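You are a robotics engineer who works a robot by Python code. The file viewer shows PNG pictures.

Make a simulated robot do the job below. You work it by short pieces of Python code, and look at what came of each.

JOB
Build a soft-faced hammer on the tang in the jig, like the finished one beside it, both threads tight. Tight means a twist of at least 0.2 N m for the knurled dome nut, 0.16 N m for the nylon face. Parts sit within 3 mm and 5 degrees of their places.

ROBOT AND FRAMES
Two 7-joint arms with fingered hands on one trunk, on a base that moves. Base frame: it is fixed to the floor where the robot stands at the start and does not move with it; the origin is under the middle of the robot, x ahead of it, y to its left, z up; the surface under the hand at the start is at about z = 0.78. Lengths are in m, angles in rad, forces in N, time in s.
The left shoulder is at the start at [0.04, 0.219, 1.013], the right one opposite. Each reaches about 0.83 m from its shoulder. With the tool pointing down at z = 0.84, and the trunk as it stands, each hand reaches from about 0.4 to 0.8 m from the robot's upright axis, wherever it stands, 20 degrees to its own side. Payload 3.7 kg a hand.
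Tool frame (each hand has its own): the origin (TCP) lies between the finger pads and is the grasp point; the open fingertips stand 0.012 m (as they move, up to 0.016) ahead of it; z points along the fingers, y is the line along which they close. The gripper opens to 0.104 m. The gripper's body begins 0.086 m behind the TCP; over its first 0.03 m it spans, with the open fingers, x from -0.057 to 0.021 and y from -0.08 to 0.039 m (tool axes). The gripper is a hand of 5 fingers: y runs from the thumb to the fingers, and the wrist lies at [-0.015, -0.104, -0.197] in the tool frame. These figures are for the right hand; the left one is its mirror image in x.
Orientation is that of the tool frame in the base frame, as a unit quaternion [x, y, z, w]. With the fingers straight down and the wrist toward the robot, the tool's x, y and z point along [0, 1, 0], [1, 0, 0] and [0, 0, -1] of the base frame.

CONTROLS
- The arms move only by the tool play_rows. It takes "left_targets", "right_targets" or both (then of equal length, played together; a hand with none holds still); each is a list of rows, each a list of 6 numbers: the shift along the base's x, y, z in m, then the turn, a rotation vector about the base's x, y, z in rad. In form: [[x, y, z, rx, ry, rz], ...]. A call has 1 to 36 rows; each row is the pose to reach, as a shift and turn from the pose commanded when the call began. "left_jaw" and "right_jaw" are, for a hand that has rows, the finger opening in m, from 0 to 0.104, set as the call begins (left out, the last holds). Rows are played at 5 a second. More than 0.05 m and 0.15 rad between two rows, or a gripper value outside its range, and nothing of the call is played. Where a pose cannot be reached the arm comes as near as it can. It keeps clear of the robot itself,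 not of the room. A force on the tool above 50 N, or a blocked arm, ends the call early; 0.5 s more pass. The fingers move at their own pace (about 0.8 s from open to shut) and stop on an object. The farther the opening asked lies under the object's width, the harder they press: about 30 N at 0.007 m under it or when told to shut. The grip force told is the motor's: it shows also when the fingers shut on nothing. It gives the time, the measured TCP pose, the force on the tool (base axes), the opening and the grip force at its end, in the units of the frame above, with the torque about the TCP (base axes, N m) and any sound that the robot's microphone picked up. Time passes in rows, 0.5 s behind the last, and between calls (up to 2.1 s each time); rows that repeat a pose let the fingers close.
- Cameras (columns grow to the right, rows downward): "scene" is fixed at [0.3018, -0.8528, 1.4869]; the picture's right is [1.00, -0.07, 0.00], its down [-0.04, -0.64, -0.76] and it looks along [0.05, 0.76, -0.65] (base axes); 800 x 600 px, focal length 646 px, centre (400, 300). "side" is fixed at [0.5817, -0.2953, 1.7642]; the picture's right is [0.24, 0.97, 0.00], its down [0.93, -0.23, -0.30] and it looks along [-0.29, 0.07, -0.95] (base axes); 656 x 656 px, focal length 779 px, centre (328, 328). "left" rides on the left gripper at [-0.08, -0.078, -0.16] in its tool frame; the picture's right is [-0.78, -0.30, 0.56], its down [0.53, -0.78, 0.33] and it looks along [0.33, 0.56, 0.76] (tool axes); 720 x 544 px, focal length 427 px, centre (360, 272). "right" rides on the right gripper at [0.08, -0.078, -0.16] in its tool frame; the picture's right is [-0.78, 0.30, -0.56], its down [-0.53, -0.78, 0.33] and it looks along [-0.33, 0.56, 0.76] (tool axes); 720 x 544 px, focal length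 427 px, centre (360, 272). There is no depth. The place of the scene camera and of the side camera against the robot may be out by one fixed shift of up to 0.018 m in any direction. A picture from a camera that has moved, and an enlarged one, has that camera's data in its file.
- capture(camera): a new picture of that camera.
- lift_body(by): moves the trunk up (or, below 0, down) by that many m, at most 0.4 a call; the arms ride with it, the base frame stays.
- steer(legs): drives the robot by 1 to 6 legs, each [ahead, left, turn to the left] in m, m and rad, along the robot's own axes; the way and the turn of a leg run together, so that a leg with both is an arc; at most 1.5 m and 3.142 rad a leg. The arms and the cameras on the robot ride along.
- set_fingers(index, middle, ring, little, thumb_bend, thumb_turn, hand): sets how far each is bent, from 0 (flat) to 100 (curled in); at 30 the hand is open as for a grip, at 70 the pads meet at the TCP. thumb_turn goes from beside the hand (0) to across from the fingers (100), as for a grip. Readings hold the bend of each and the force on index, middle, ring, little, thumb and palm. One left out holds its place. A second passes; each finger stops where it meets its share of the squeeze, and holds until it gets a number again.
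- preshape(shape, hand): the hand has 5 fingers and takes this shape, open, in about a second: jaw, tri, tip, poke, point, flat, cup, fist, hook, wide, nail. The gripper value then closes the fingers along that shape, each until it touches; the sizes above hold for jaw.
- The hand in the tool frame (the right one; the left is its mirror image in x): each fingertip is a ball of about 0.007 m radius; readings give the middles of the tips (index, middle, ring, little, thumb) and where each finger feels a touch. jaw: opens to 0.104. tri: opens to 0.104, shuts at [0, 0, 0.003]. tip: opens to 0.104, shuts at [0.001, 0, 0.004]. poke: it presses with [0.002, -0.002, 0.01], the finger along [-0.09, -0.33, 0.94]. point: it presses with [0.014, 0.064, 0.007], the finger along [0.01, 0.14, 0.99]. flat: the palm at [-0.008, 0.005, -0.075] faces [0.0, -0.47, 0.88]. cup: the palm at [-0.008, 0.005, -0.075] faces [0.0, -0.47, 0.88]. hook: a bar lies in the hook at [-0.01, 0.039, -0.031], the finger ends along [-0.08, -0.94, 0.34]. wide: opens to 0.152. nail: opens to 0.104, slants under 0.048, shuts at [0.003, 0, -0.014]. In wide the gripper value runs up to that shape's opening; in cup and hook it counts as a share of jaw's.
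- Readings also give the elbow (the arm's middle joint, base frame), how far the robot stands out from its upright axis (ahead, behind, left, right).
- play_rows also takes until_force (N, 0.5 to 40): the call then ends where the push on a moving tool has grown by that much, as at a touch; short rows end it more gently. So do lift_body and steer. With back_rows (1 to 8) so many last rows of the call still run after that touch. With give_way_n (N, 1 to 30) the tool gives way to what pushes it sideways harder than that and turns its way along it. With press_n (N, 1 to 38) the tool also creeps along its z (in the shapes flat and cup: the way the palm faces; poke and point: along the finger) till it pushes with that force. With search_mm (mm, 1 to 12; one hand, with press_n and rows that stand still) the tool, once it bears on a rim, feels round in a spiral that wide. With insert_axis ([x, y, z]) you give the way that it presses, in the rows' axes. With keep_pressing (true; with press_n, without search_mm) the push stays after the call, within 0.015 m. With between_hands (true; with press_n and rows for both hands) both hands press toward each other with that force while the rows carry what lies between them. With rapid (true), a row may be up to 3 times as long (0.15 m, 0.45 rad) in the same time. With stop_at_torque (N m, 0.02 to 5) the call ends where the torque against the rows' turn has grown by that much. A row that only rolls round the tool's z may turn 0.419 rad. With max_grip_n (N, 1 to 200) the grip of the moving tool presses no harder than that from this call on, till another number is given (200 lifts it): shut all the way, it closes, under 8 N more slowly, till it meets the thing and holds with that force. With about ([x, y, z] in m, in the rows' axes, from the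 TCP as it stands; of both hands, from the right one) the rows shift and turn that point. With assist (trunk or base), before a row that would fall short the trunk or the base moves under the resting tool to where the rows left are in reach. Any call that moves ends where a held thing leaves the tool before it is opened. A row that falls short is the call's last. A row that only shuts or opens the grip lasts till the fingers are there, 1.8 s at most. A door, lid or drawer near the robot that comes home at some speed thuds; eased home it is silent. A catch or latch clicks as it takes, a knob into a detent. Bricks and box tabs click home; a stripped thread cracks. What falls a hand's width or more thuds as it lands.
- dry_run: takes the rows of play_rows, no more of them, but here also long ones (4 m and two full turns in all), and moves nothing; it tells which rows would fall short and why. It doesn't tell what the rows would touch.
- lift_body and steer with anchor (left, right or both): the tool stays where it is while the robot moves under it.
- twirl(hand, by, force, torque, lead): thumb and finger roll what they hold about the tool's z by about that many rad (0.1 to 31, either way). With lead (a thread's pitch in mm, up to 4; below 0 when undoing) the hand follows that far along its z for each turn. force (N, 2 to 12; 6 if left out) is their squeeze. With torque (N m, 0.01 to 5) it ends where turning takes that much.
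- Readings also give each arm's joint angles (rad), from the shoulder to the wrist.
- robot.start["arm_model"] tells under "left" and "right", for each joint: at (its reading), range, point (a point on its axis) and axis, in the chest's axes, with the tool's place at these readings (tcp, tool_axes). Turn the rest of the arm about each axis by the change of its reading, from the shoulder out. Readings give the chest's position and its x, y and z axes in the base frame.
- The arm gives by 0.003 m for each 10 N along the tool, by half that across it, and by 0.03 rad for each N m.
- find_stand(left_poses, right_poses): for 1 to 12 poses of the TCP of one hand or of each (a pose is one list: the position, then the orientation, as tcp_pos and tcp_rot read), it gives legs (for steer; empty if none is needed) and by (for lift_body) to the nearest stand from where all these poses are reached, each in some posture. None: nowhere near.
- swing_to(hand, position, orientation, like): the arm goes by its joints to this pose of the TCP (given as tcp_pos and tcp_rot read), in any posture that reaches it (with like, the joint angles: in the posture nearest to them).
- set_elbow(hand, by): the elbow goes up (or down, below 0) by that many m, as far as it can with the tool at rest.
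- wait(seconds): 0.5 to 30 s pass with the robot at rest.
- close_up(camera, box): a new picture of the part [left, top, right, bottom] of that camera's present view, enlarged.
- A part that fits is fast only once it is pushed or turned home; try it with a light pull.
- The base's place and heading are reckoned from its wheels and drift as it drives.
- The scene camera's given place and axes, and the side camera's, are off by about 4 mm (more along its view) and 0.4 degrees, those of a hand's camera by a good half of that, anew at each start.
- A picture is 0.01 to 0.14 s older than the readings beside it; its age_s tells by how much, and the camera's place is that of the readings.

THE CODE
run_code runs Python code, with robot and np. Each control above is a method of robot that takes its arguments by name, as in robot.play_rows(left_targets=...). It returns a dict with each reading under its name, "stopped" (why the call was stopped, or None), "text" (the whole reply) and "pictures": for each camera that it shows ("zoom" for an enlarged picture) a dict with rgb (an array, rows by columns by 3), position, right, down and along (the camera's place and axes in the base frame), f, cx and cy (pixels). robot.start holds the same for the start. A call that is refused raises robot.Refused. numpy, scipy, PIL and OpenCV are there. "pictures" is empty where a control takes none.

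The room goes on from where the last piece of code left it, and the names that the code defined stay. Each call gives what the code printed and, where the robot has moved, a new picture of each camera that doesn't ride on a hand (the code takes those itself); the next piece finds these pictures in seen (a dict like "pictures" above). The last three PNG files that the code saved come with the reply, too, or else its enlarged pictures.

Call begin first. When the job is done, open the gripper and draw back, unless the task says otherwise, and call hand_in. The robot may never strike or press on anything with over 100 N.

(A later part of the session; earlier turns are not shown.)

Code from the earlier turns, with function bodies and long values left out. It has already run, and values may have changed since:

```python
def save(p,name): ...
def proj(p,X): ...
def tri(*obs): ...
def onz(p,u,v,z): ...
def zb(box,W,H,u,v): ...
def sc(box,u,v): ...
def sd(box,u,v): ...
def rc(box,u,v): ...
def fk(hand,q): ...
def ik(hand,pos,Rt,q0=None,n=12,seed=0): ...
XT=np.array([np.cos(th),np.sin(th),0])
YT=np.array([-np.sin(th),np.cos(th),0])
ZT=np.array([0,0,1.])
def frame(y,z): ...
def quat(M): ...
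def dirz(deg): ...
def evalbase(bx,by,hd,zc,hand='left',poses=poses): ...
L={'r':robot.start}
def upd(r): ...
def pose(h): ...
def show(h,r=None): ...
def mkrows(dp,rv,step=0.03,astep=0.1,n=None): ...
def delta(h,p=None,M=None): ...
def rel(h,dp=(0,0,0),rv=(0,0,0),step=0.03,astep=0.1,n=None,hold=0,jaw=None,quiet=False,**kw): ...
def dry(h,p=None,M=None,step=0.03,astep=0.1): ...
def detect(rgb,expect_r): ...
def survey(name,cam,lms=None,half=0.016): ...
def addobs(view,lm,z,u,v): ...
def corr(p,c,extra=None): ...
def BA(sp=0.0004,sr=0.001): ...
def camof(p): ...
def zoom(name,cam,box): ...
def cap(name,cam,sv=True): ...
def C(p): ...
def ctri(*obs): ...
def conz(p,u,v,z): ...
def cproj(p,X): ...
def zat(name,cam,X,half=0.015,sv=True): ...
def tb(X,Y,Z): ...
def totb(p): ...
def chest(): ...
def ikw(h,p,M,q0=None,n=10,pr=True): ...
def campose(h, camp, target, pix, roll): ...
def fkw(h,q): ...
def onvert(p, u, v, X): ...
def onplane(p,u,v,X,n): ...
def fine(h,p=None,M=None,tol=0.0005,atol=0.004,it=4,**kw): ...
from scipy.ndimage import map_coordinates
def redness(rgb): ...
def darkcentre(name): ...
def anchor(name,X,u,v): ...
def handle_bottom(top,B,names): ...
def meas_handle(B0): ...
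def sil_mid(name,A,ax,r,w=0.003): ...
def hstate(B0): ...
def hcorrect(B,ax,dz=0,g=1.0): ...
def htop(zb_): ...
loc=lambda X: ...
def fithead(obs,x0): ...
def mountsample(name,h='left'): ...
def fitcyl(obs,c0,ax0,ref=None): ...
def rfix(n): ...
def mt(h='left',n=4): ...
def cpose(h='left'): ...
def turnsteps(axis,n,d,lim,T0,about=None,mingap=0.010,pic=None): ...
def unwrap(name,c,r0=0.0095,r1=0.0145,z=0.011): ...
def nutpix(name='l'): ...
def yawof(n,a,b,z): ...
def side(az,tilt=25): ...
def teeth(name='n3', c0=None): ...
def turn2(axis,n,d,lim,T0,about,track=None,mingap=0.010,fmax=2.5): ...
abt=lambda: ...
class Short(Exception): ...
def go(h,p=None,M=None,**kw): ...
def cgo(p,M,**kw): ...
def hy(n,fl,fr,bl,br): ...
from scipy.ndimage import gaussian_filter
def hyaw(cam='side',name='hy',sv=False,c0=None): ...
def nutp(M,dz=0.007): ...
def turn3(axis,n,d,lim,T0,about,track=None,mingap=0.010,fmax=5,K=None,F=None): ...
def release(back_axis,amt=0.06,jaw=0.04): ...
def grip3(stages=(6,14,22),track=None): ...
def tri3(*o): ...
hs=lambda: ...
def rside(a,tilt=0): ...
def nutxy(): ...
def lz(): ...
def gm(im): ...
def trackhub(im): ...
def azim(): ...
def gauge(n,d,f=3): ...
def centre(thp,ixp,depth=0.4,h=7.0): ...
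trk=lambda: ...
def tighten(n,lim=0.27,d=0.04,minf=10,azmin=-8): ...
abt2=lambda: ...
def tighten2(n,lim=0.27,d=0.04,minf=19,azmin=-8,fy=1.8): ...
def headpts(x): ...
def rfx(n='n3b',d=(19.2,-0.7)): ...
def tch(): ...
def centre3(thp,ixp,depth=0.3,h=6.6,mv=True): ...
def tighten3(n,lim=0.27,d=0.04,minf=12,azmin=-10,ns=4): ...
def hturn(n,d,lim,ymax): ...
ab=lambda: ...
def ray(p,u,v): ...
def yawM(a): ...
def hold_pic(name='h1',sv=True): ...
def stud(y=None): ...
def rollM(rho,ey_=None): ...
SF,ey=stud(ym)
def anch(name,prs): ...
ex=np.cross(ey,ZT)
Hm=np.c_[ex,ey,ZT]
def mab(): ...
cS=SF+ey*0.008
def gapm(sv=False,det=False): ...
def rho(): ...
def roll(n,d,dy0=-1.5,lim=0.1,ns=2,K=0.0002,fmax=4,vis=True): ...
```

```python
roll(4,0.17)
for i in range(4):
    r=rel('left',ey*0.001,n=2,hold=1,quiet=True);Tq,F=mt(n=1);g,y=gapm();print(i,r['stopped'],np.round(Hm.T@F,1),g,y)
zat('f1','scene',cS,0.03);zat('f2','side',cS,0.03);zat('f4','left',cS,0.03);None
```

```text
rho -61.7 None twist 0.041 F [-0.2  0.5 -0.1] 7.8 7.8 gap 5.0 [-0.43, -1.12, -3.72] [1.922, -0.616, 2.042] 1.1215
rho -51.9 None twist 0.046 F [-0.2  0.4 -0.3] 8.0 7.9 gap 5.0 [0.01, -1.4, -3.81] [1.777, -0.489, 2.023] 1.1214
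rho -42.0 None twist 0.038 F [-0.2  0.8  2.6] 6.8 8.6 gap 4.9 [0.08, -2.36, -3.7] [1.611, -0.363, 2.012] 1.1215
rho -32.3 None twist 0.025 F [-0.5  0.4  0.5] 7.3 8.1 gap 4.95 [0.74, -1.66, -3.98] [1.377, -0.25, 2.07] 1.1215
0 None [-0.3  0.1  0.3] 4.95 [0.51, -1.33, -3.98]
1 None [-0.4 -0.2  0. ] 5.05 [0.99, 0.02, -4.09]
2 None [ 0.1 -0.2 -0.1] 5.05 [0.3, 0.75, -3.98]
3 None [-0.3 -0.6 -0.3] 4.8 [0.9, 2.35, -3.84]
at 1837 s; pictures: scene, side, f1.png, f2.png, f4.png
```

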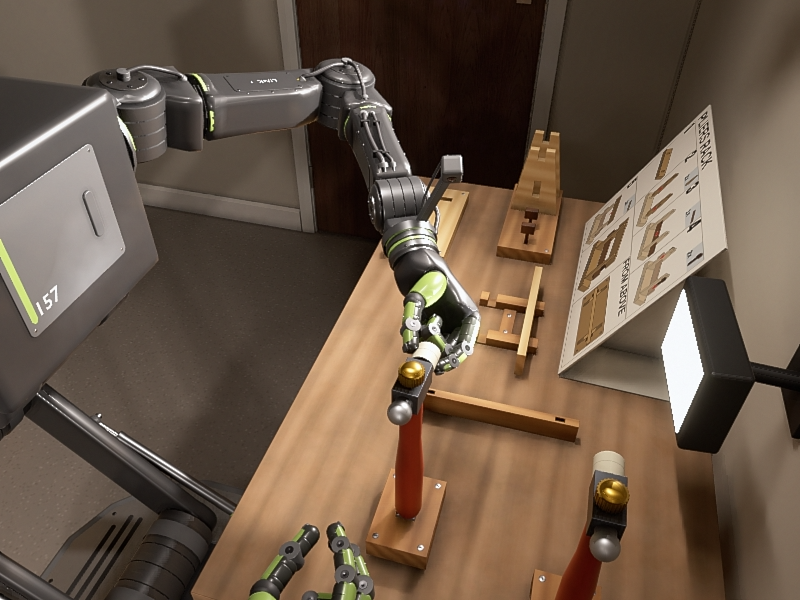

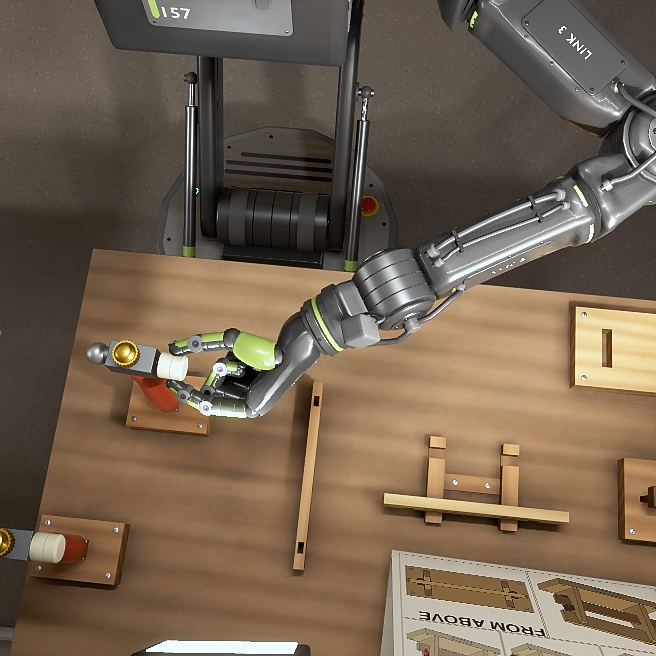

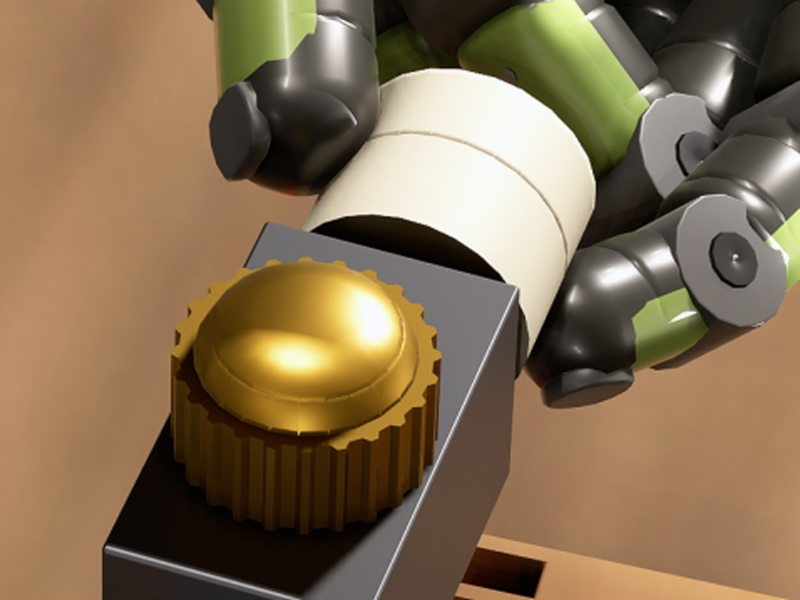

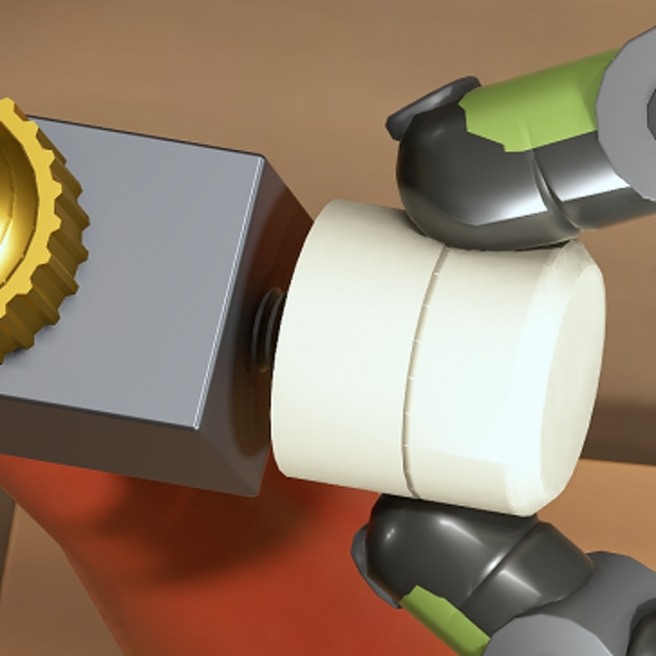

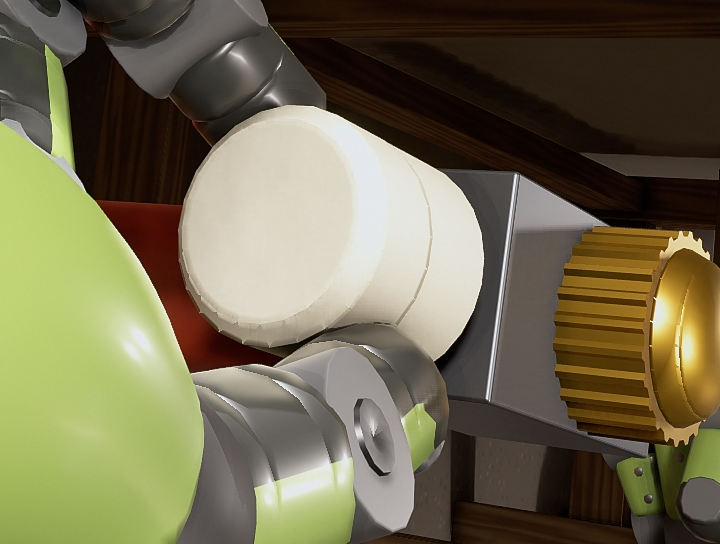

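```python
rel('left',tb(-0.0007,-0.0022,0),n=3,hold=1,quiet=True);print(mt(n=1),gapm())
r=upd(robot.twirl(hand='left',by=1.5,force=6,lead=1.25));print(r['text'][:600]);print(gapm())
zat('f1','scene',cS,0.03);zat('f2','side',cS,0.03);zat('f4','left',cS,0.03);None
```

```text
(array([-0.01, -0.01,  0.01]), array([-0.02,  0.  , -0.21])) (5.0, [0.34, 0.12, -3.72])
clock: 1849.2
left_tcp_pos: [0.3599, -0.3898, 1.0149]
left_tcp_rot: [-0.453, -0.535, 0.68, -0.214]
left_contact_force: [0.7, 0.4, 0.0]
left_ft_torque: [0.02, -0.01, -0.02]
left_finger_gap: 0.0316
left_grip_force: 0.0
left_shape: tip
left_bend: [58.0, 95.0, 97.0, 98.0, 59.0, 100.0]
left_finger forces: [0.0, 0.1, 0.0, 0.0, 0.1, 0.0]
left_fingertips: [[0.0007, 0.023, 0.0039], [0.0081, -0.0018, -0.0503], [0.0253, -0.0059, -0.0582], [0.0362, -0.0076, -0.0645], [-0.0015, -0.0215, 0.0031]]
left_joint angles: [1.354, 0.911, -1.525, 1.976, 1.381, -0.248, 2.065]
left_elbow: [0.2788, 0.1152, 1.0759]
righ
(4.7, [0.38, -0.06, -3.79])
at 1849 s; pictures: scene, side, f1.png, f2.png, f4.png
```

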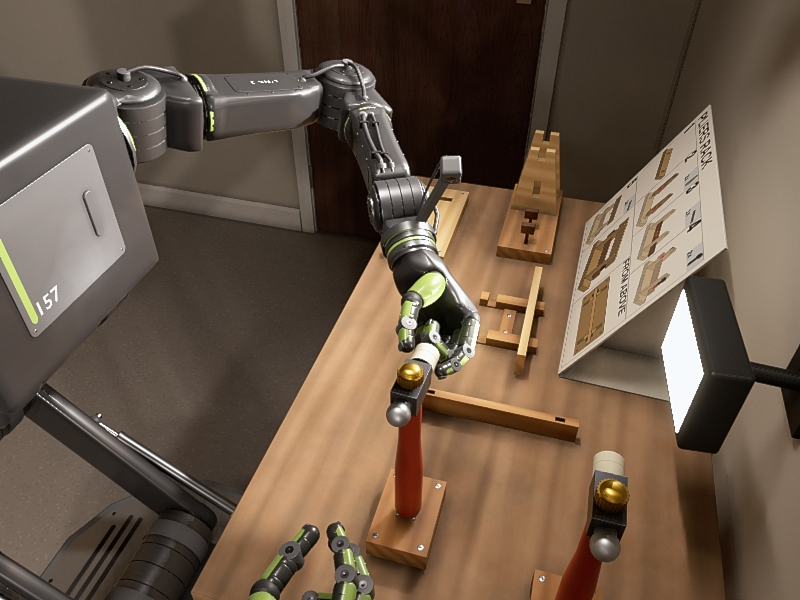

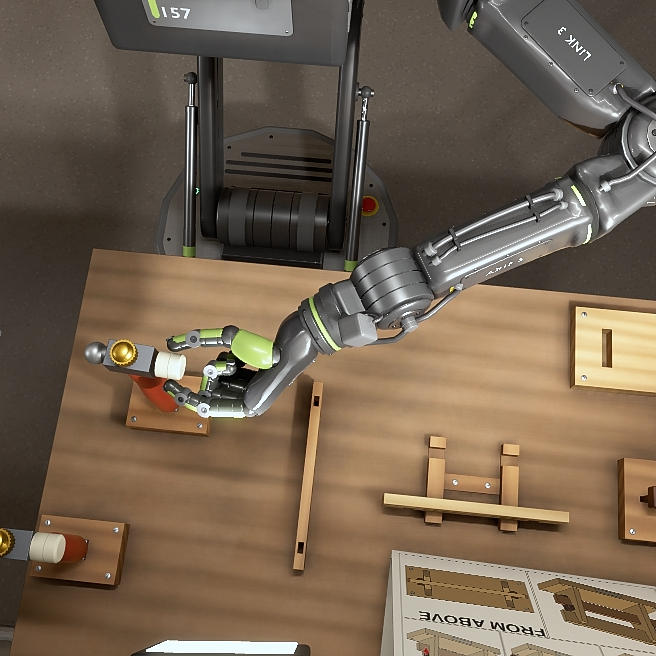

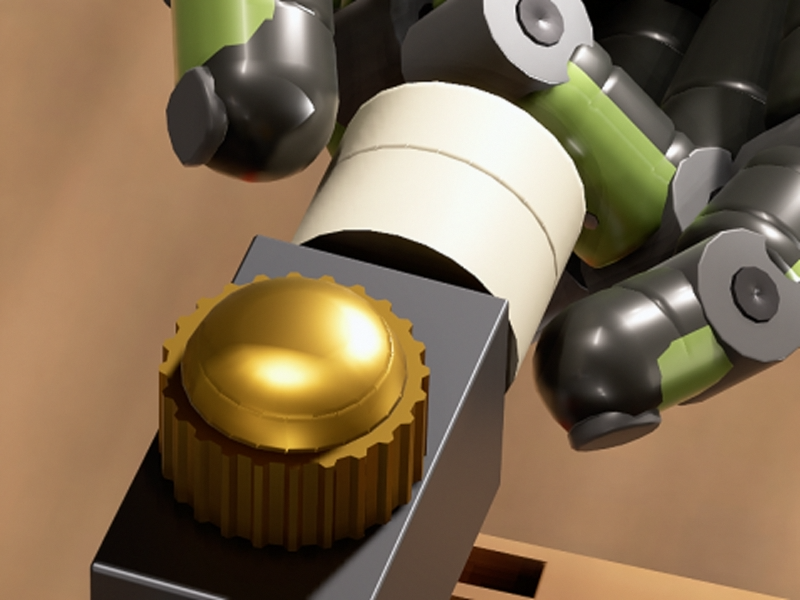

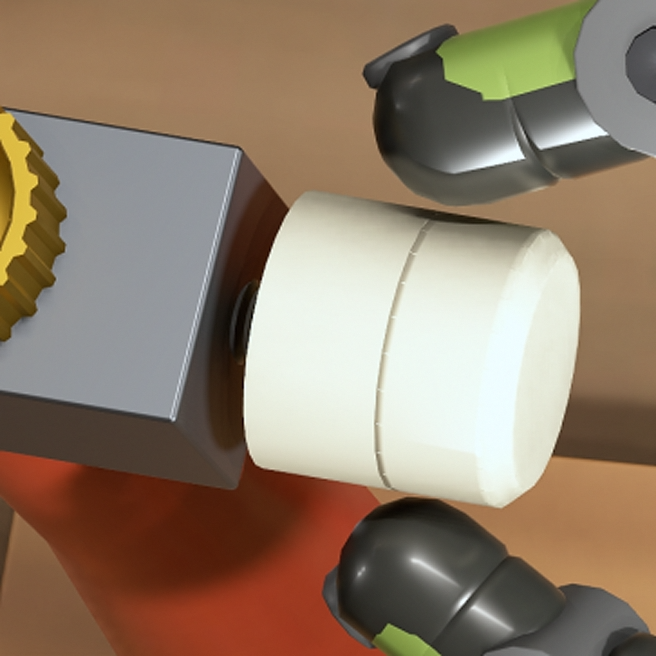

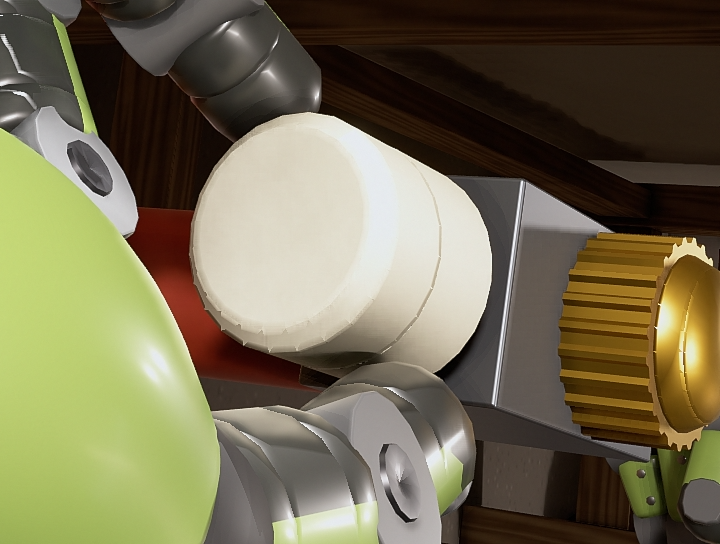

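```python
def tw(by,force=6,**kw):
    r=upd(robot.twirl(hand='left',by=by,force=force,lead=1.25,**kw))
    ex_={k:v for k,v in r.items() if not(k.startswith(('left_','right_','chest','pictures','text')))}
    print(ex_);print(r['left_contact_force'],r['left_finger forces'],r['left_finger_gap'],gapm());return r
for i in range(2):
    r=tw(6.0)
    if r['stopped']: break
zat('f1','scene',cS,0.03);zat('f2','side',cS,0.03);zat('f4','left',cS,0.03);None
```

```text
{'stopped': None, 'clock': 1875.9, 'trunk travel left (down, up)': [-0.359, 0.113], 'robot x, y, heading': [-0.105, -0.2351, -0.336], 'stands out': [0.539, 0.369, 0.521, 0.546], 'fingers rolled': 6.021, 'strokes': 12}
[-0.1, 0.1, 0.3] [0.1, 0.0, 0.0, 0.0, 0.0, 0.0] 0.0302 (2.85, [0.4, -0.02, -3.52])
{'stopped': None, 'clock': 1902.3, 'trunk travel left (down, up)': [-0.359, 0.113], 'robot x, y, heading': [-0.105, -0.2351, -0.336], 'stands out': [0.538, 0.369, 0.521, 0.546], 'fingers rolled': 6.004, 'strokes': 12}
[0.4, 0.6, 0.3] [0.1, 0.0, 0.1, 0.0, 0.1, 0.0] 0.0302 (1.2, [0.17, -0.01, -2.33])
at 1902 s; pictures: scene, side, f1.png, f2.png, f4.png
```

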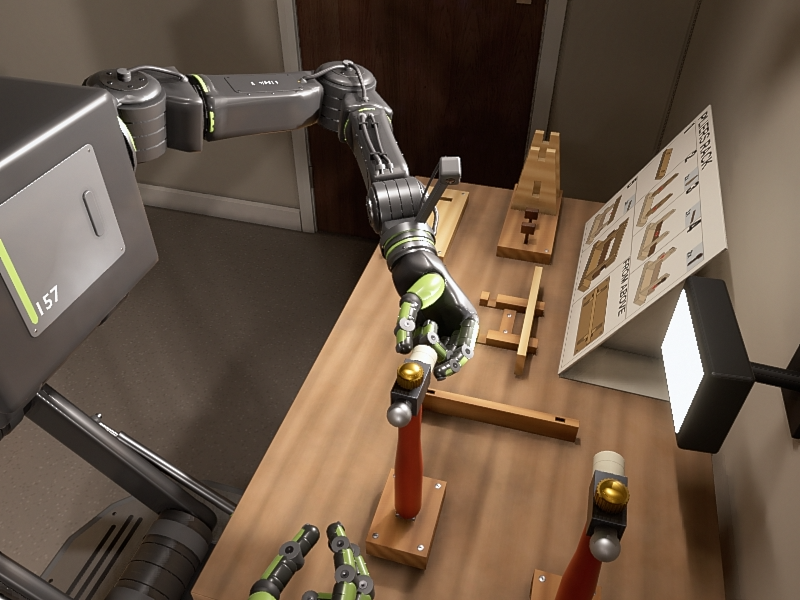

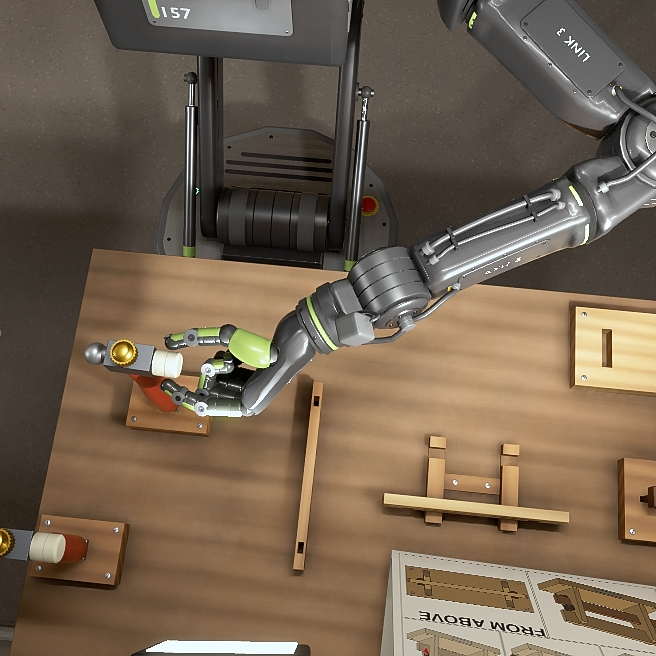

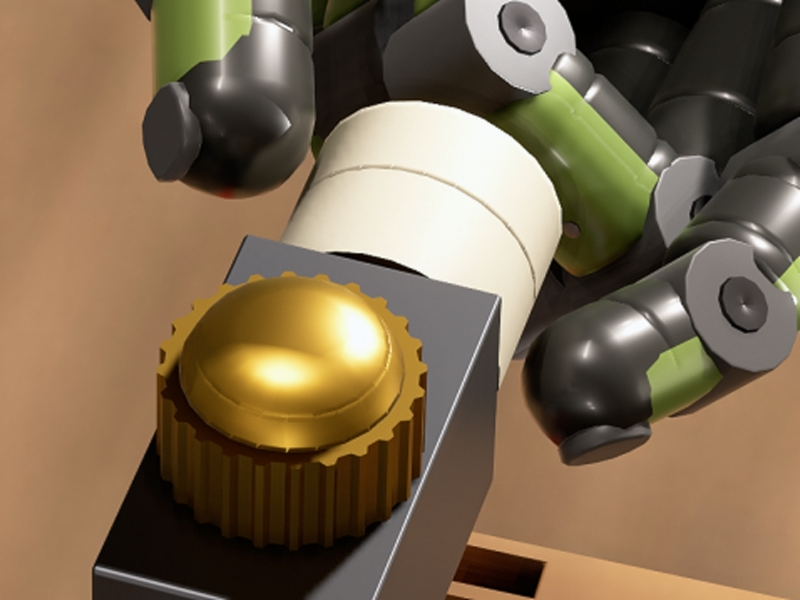

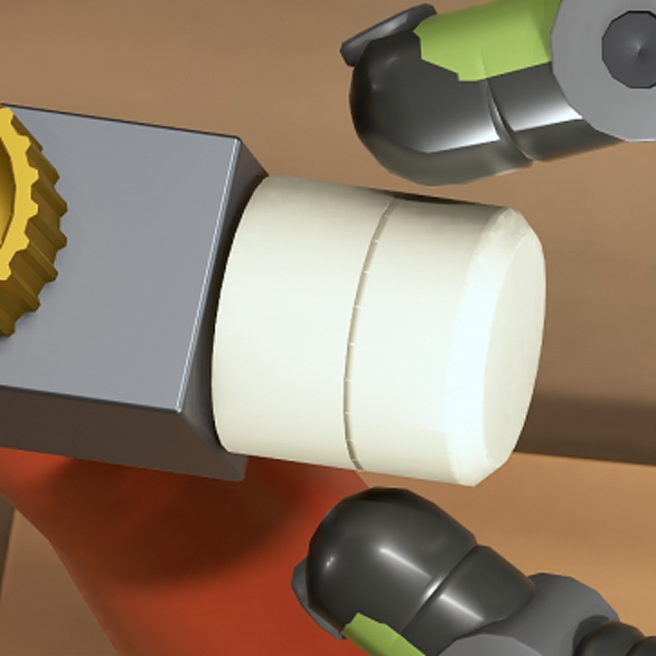

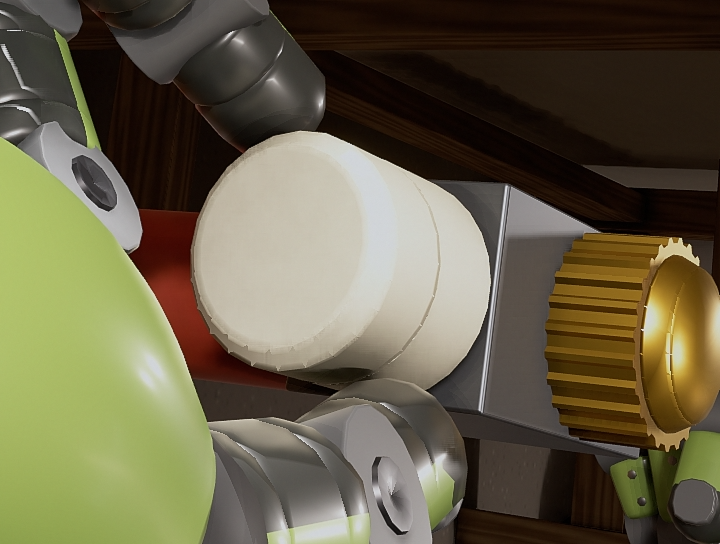

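```python
rel('left',-ey*0.0015,n=2,hold=1,quiet=True)
r=tw(3.0)
r=tw(2.0,torque=0.07)
print(r['text'][-500:])
zat('f1','scene',cS,0.03);zat('f2','side',cS,0.03);zat('f4','left',cS,0.03);None
```

```text
{'stopped': None, 'clock': 1920.2, 'trunk travel left (down, up)': [-0.359, 0.113], 'robot x, y, heading': [-0.105, -0.2351, -0.336], 'stands out': [0.538, 0.369, 0.52, 0.546], 'fingers rolled': 2.967, 'strokes': 7}
[0.0, -0.5, 0.3] [0.1, 0.1, 0.0, 0.1, 0.0, 0.2] 0.0295 (0.4, [0.15, -0.12, -2.28])
{'stopped': 'the twist at the wrist rose to the torque asked for', 'clock': 1925.3, 'trunk travel left (down, up)': [-0.359, 0.113], 'robot x, y, heading': [-0.105, -0.2351, -0.336], 'stands out': [0.54, 0.369, 0.52, 0.546], 'fingers rolled': 0.541, 'strokes': 1}
[0.7, -0.6, -0.4] [0.0, 0.0, 0.0, 0.0, 0.0, 0.0] 0.0237 (0.35, [0.15, -0.16, -2.23])
, [-0.0001, -0.0105, 0.0025]]
right_joint angles: [-0.972, 2.217, 0.157, 1.798, 1.159, 1.051, 1.962]
right_elbow: [-0.0625, -0.7482, 1.2121]
trunk travel left (down, up): [-0.359, 0.113]
robot x, y, heading: [-0.105, -0.2351, -0.336]
stands out: [0.54, 0.369, 0.52, 0.546]
chest position: [-0.1034, -0.2364, 1.1214]
chest axes: [[0.9425, -0.3343, -0.0018], [0.3343, 0.9425, 0.0006], [0.0015, -0.0011, 1.0]]
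fingers rolled: 0.541
strokes: 1
stopped: the twist at the wrist rose to the torque asked for
at 1925 s; pictures: scene, side, f1.png, f2.png, f4.png
```

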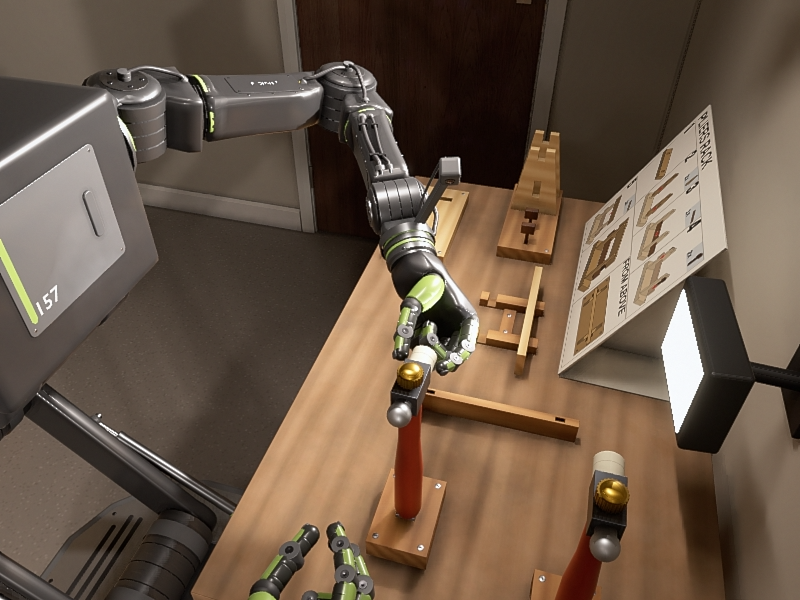

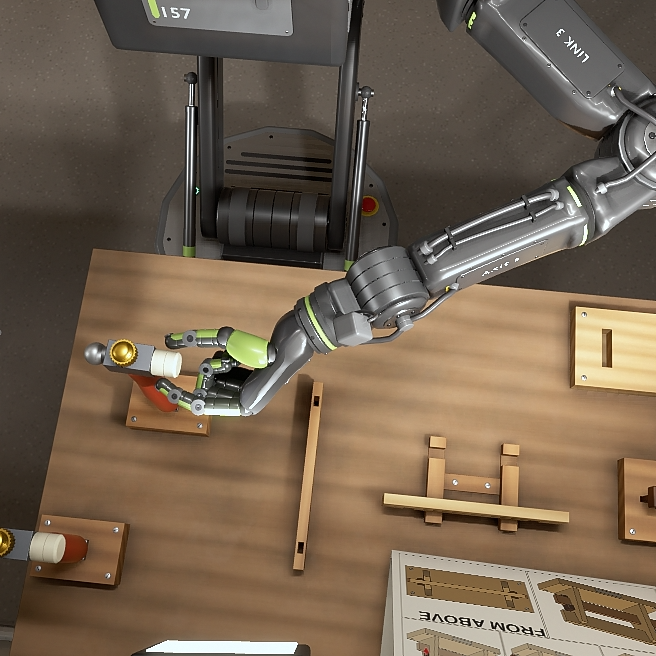

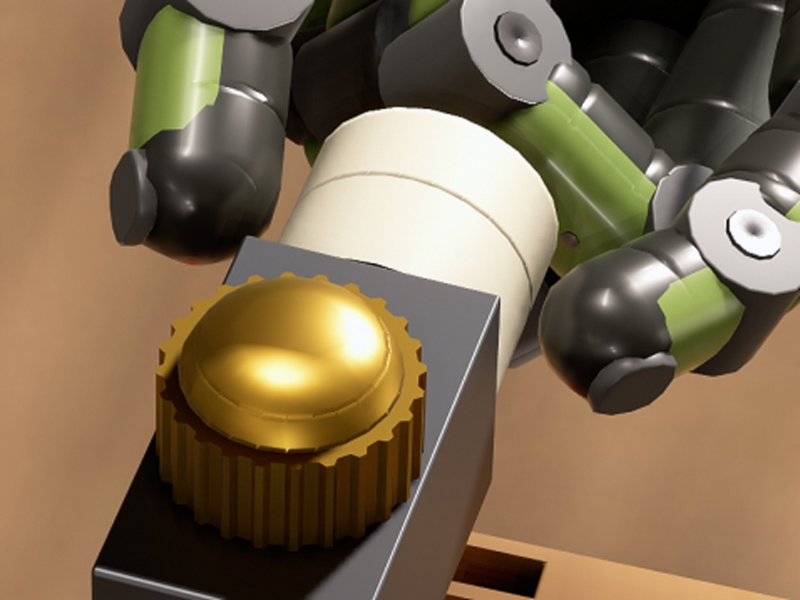

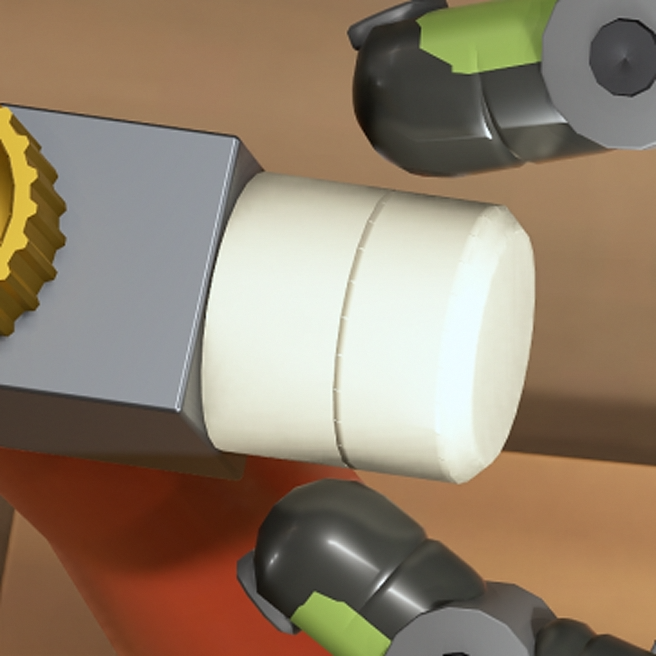

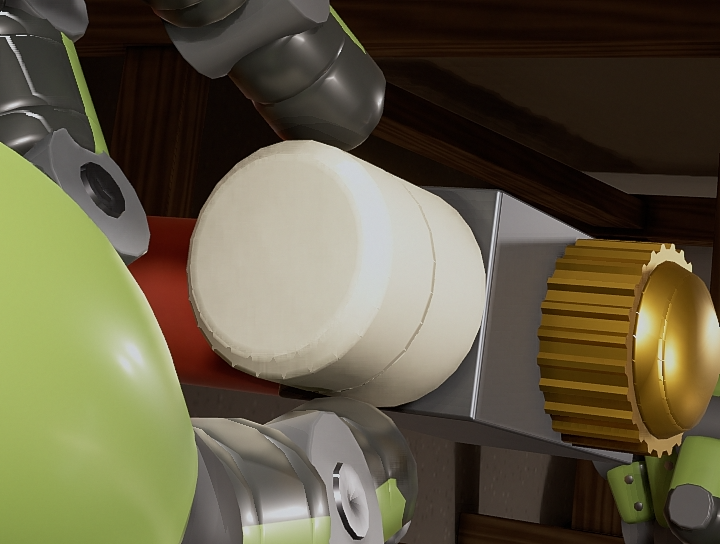

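```python
rel('left',hold=4,n=1,jaw=0.04,max_grip_n=6)
g,y=gapm();SF,ey=stud([ (y[0]+0.1)/2,0.0,y[2]]);ex=np.cross(ey,ZT);Hm=np.c_[ex,ey,ZT]
rel('left',ey*0.045,step=0.006,until_force=2,hold=1)
upd(robot.preshape(shape='tri',hand='left'));rel('left',hold=4,n=1,jaw=0.042,max_grip_n=6)
print(np.round(np.array(L['r']['left_fingertips'])*1000,1))
M=rollM(-105);tc=np.array([0.0007,0.0003,0.0035])
go('left',SF+ey*0.06-M@tc,M,astep=0.06,hold=1)
go('left',SF+ey*0.036-M@tc,M,step=0.005,until_force=2,hold=1)
print(gapm())
cS=SF+ey*0.016
zat('f1','scene',cS,0.04);zat('f2','side',cS,0.04);zat('f4','left',cS,0.04);None
```

```text
left t 1927.0 stop: None | pos [ 0.3584 -0.3944  1.0143] rot [-0.453, -0.535, 0.68, -0.214] F [-0.1, 0.3, -0.5] Tq [-0.01, 0.0, 0.02] gap 0.0393 grip 0.0 ff [0.1, 0.0, 0.0, 0.1, 0.1, 0.1] q [1.346, 0.901, -1.513, 1.976, 1.339, -0.258, 2.103] elb [0.2808, 0.1111, 1.0735]
left t 1929.8 stop: None | pos [ 0.3764 -0.3549  1.0157] rot [-0.453, -0.535, 0.68, -0.214] F [-0.4, -0.6, -0.5] Tq [0.0, 0.0, -0.02] gap 0.0393 grip 0.1 ff [0.0, 0.1, 0.0, 0.0, 0.1, 0.0] q [1.302, 1.009, -1.466, 1.96, 1.798, -0.276, 1.618] elb [0.2613, 0.1405, 1.0773]
left t 1933.3 stop: None | pos [ 0.3764 -0.355   1.0157] rot [-0.453, -0.535, 0.68, -0.214] F [-0.2, -0.1, 0.5] Tq [0.01, 0.03, -0.02] gap 0.0429 grip 0.0 ff [0.1, 0.0, 0.0, 0.0, 0.0, 0.0] q [1.302, 1.009, -1.466, 1.96, 1.798, -0.276, 1.618] elb [0.2613, 0.1405, 1.0773]
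[[ -7.6  28.1   4.9]
 [  9.8  28.    4.5]
 [ 25.4  -7.  -54.7]
 [ 36.3  -8.2 -62.2]
 [ -0.1 -29.3   2.6]]
left t 1938.2 stop: None | pos [ 0.3751 -0.3522  1.0142] rot [0.047, 0.706, -0.671, -0.224] F [0.0, 0.3, -0.2] Tq [-0.01, 0.03, 0.0] gap 0.0429 grip 0.2 ff [0.1, 0.0, 0.1, 0.0, 0.0, 0.1] q [1.515, 0.778, -1.494, 1.513, 2.405, -1.196, 2.222] elb [0.3023, 0.076, 1.1097]
left t 1939.6 stop: None | pos [ 0.3686 -0.3741  1.0132] rot [0.043, 0.705, -0.67, -0.228] F [0.2, -0.4, 0.3] Tq [-0.03, 0.0, 0.0] gap 0.0429 grip 0.1 ff [0.0, 0.1, 0.0, 0.0, 0.0, 0.1] q [1.513, 0.726, -1.494, 1.508, 2.393, -1.164, 2.26] elb [0.3061, 0.0596, 1.1098]
(0.4, [0.15, -0.18, -2.22])
at 1940 s; pictures: scene, side, f1.png, f2.png, f4.png
```

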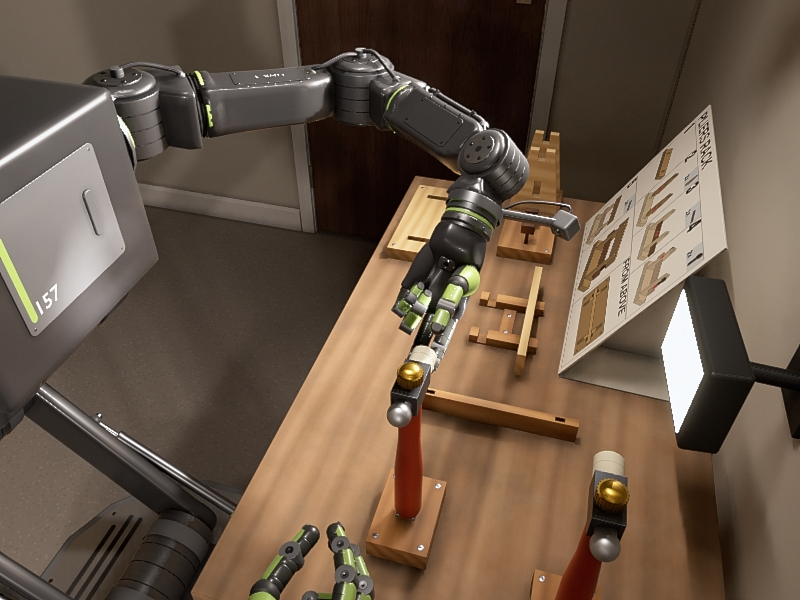

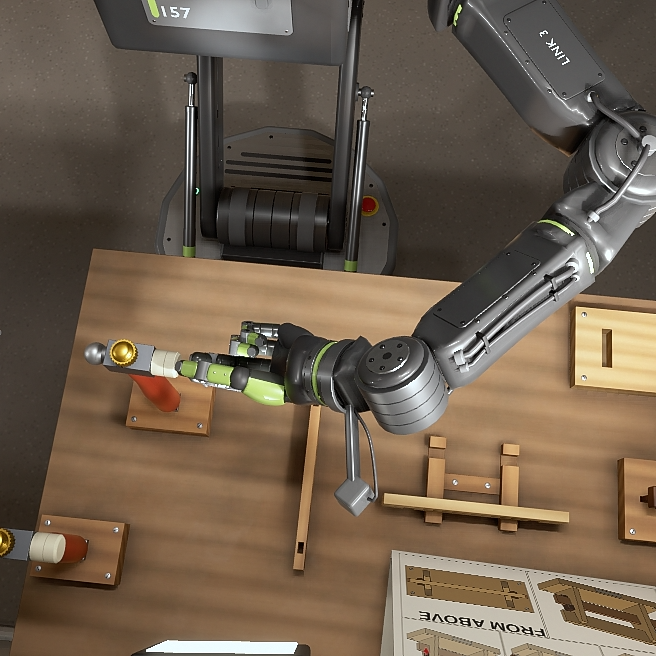

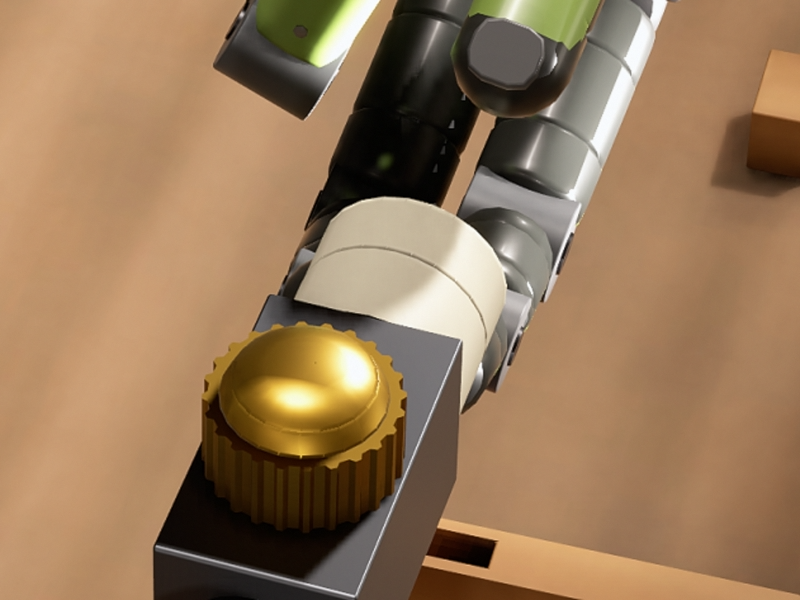

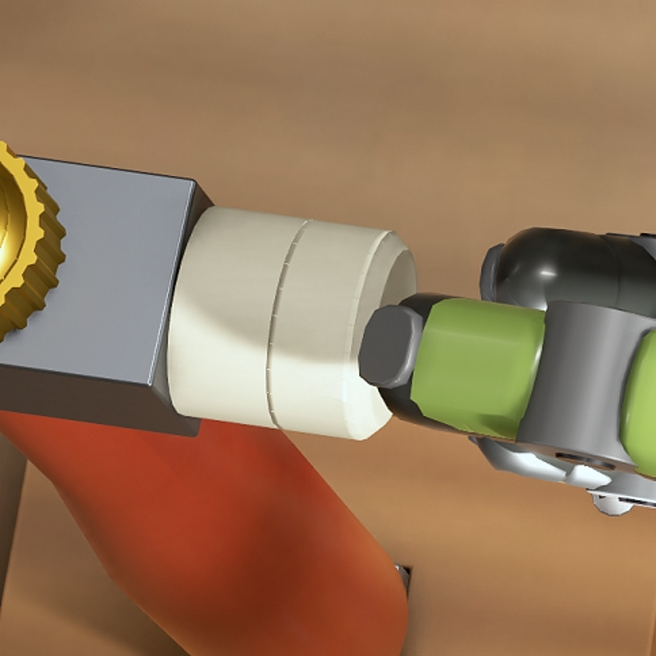

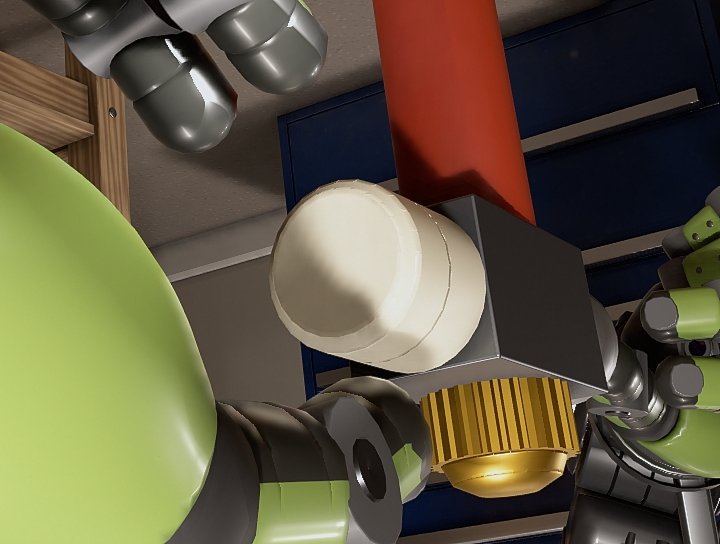

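```python
go('left',SF+ey*0.014-M@tc,M,step=0.003,until_force=2,hold=1)
print(gapm(),np.round(cpose()[1].T@(SF+ey*0.014-cpose()[0])*1000,1))
rel('left',hold=4,n=1,jaw=0.032,max_grip_n=4,quiet=True);print(L['r']['left_finger forces'],hs())
r=rel('left',hold=9,n=1,jaw=0.0,max_grip_n=4,quiet=True);Tq,F=mt(n=2);r=L['r']
print(np.round(Hm.T@F,1),Tq,r['left_finger forces'],np.round(np.array(r['left_fingertips'])[[0,1,4]]*1000,1).tolist(),r['left_touch'],hs())
zat('f1','scene',cS,0.04);zat('f2','side',cS,0.04);zat('f4','left',cS,0.04);None
```

```text
left t 1942.0 stop: None | pos [ 0.3564 -0.3964  1.0167] rot [0.046, 0.706, -0.669, -0.226] F [0.2, -0.7, 0.4] Tq [-0.02, -0.03, -0.04] gap 0.0429 grip 0.1 ff [0.0, 0.0, 0.0, 0.0, 0.0, 0.0] q [1.522, 0.681, -1.496, 1.524, 2.37, -1.121, 2.306] elb [0.3121, 0.0472, 1.1118]
(0.42, [0.14, -0.19, -2.19]) [-0.1  1.7  0.7]
[0.0, 0.1, 0.1, 0.0, 0.1, 0.0] [0.26, -0.59, -2.26]
[-0.3  0.3 -0.2] [-0.005  0.01   0.02 ] [2.2, 1.8, 0.1, 0.0, 3.0, 0.0] [[-8.7, 17.9, 4.0], [9.0, 16.8, 3.8], [0.1, -16.7, 3.2]] [[-0.0061, 0.0134, 0.004], [0.0057, 0.0122, 0.0038], None, None, [0.0002, -0.0111, 0.004]] [0.4, -0.78, -2.32]
at 1947 s; pictures: scene, side, f1.png, f2.png, f4.png
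```

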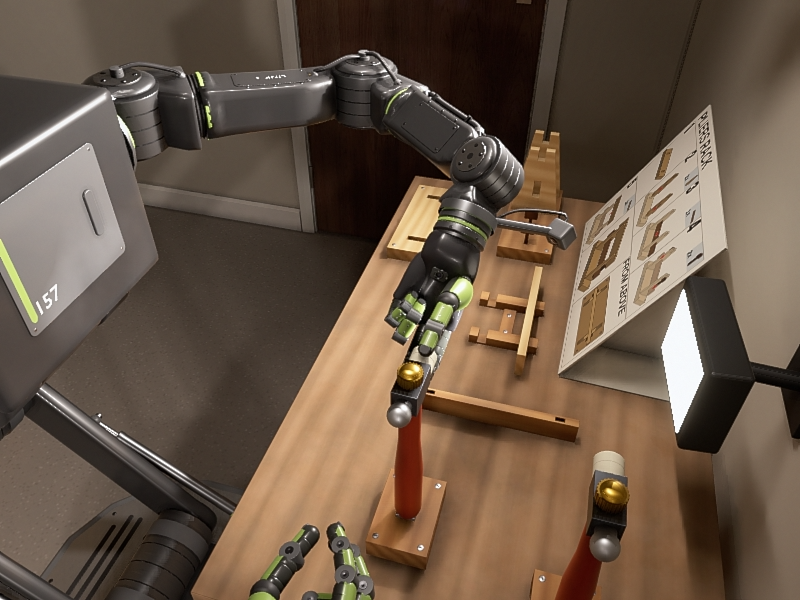

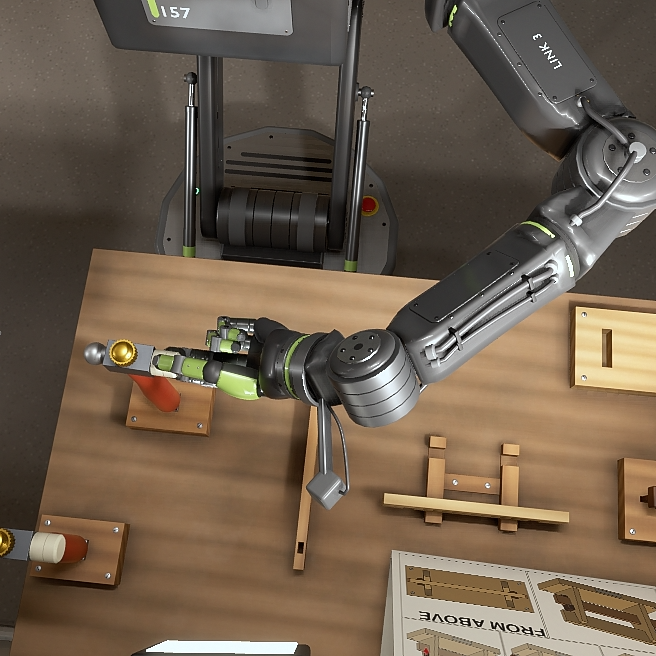

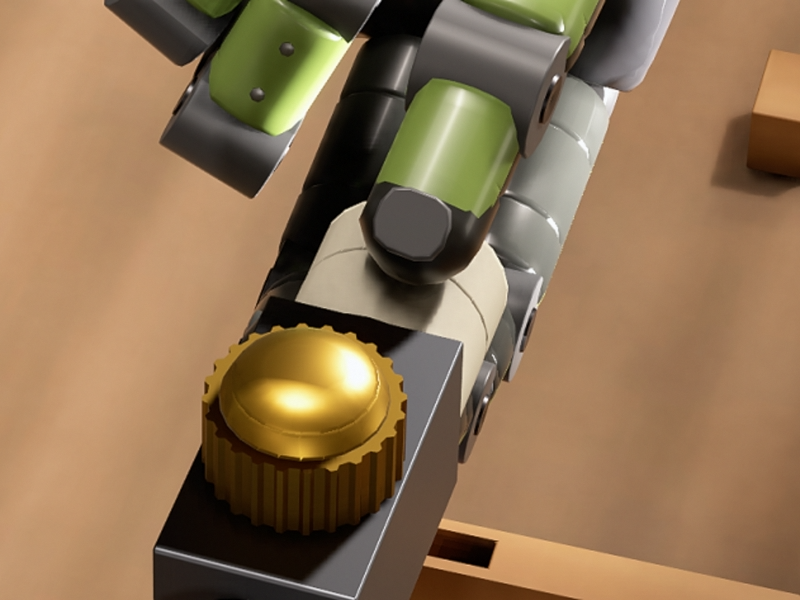

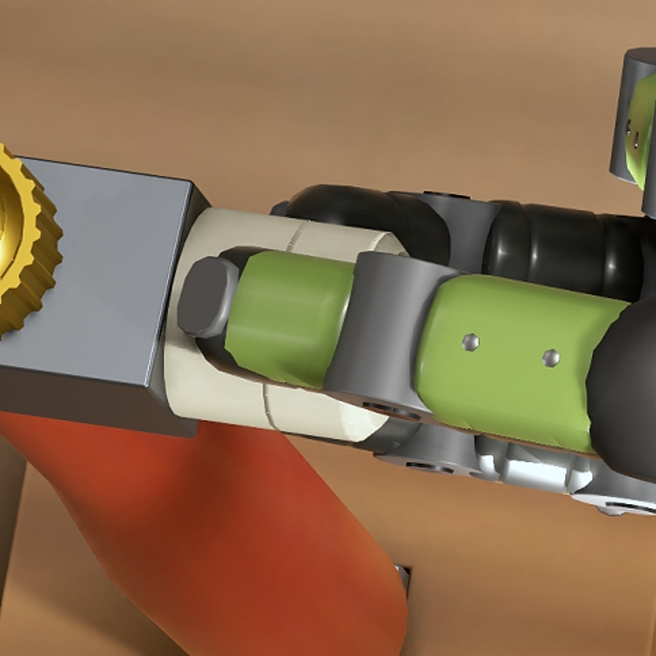

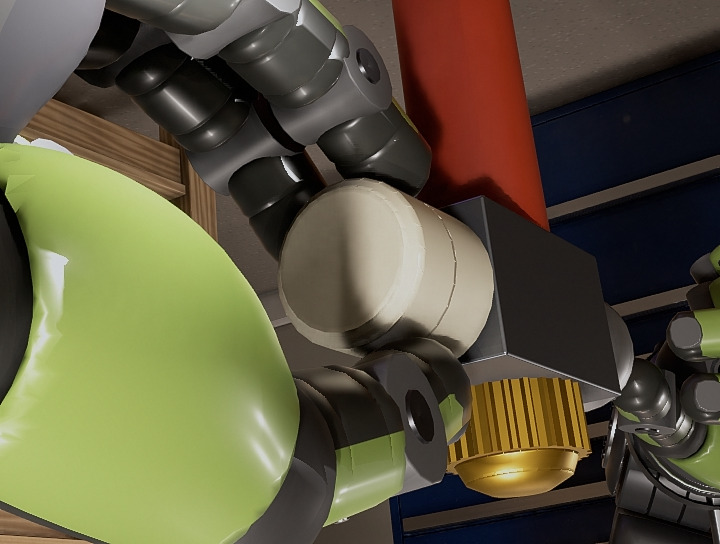

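```python
mouth=np.array([0.0,0.0012,0.004])
for gq in (12,22):
    r=rel('left',hold=8,n=1,jaw=0.0,max_grip_n=gq,quiet=True);Tq,F=mt(n=2);r=L['r']
    print(gq,np.round(Hm.T@F,1),Tq,r['left_finger forces'],np.round(np.array(r['left_fingertips'])[[0,1,4]]*1000,1).tolist(),hs())
def roll2(n,d,lim=0.22,ns=3,K=0.00015,fmax=5):
    F=np.array(L['r'].get('left_mean force',[0,0,0]));y=hs()
    for i in range(n):
        z_=pose('left')[1][:,2]
        dp=ZT*np.clip(F[2]*K,-0.0006,0.0006)+XT*np.clip(-0.5*(y[0]-0.15)/1000,-0.0005,0.0005)+YT*np.clip(-0.5*(y[1]+0.4)/1000,-0.0005,0.0005)
        r=rel('left',dp,z_*d,n=max(2,int(abs(d)/0.04)),hold=1,quiet=True,about=mab());Tq,F=mt(n=ns);r2=L['r'];y=hs()
        t=-((Tq-np.cross(mab(),F))@z_);ff=np.array(r2['left_finger forces'])[[0,1,4]]
        print('rho %.1f'%rho(),r['stopped'],'twist %.3f'%t,'F',np.round(Hm.T@F,1),ff,y,np.round(np.array(r2['left_fingertips'])[[0,1,4]]*1000,1).tolist(),r2['chest position'][2],r.get('sound',''))
        if r['stopped'] or abs(t)>lim or np.linalg.norm(F)>fmax or ff[2]<8 or abs(y[0])>3 or abs(y[1])>3: print('halt');break
roll2(5,0.10)
zat('f1','scene',cS,0.04);zat('f2','side',cS,0.04);zat('f4','left',cS,0.04);None
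```

```text
12 [ 0.1 -0.   0.1] [-0.025 -0.02  -0.005] [6.5, 5.2, 0.0, 0.1, 9.8, 0.0] [[-7.9, 17.6, 3.5], [8.6, 15.5, 4.0], [-0.1, -16.3, 2.5]] [0.37, -0.59, -2.43]
22 [-0.1  0.2  0.9] [-0.04  0.    0.01] [9.6, 8.7, 0.0, 0.0, 19.6, 0.1] [[-9.8, 17.5, 3.5], [8.8, 14.7, 4.9], [-0.2, -14.4, 1.5]] [0.63, -0.97, -2.95]
rho -99.3 None twist 0.011 F [-0.  -0.4  0.2] [ 8.5  6.2 14.2] [0.67, -0.35, -3.21] [[-9.8, 16.7, 4.2], [8.4, 13.8, 3.0], [-0.7, -16.4, 1.9]] 1.1224 
rho -94.0 None twist 0.145 F [-1.  -0.   0.2] [11.4 11.9 19.4] [0.74, -0.37, -3.57] [[-8.9, 16.9, 3.4], [8.4, 13.8, 3.0], [-1.6, -14.4, 1.7]] 1.1224 
rho -88.2 None twist 0.185 F [-1.1  0.3  0. ] [11.7 12.9 19.3] [0.61, -0.58, -3.45] [[-8.9, 16.9, 3.4], [8.6, 13.8, 4.0], [-1.6, -14.4, 1.7]] 1.1224 
rho -82.6 None twist 0.277 F [-1.3 -0.3  0.2] [12.5 16.1 18.4] [0.72, -0.32, -2.71] [[-9.8, 16.7, 4.7], [8.9, 15.1, 5.0], [-1.9, -14.7, 1.4]] 1.1224 
halt
at 1963 s; pictures: scene, side, f1.png, f2.png, f4.png
```

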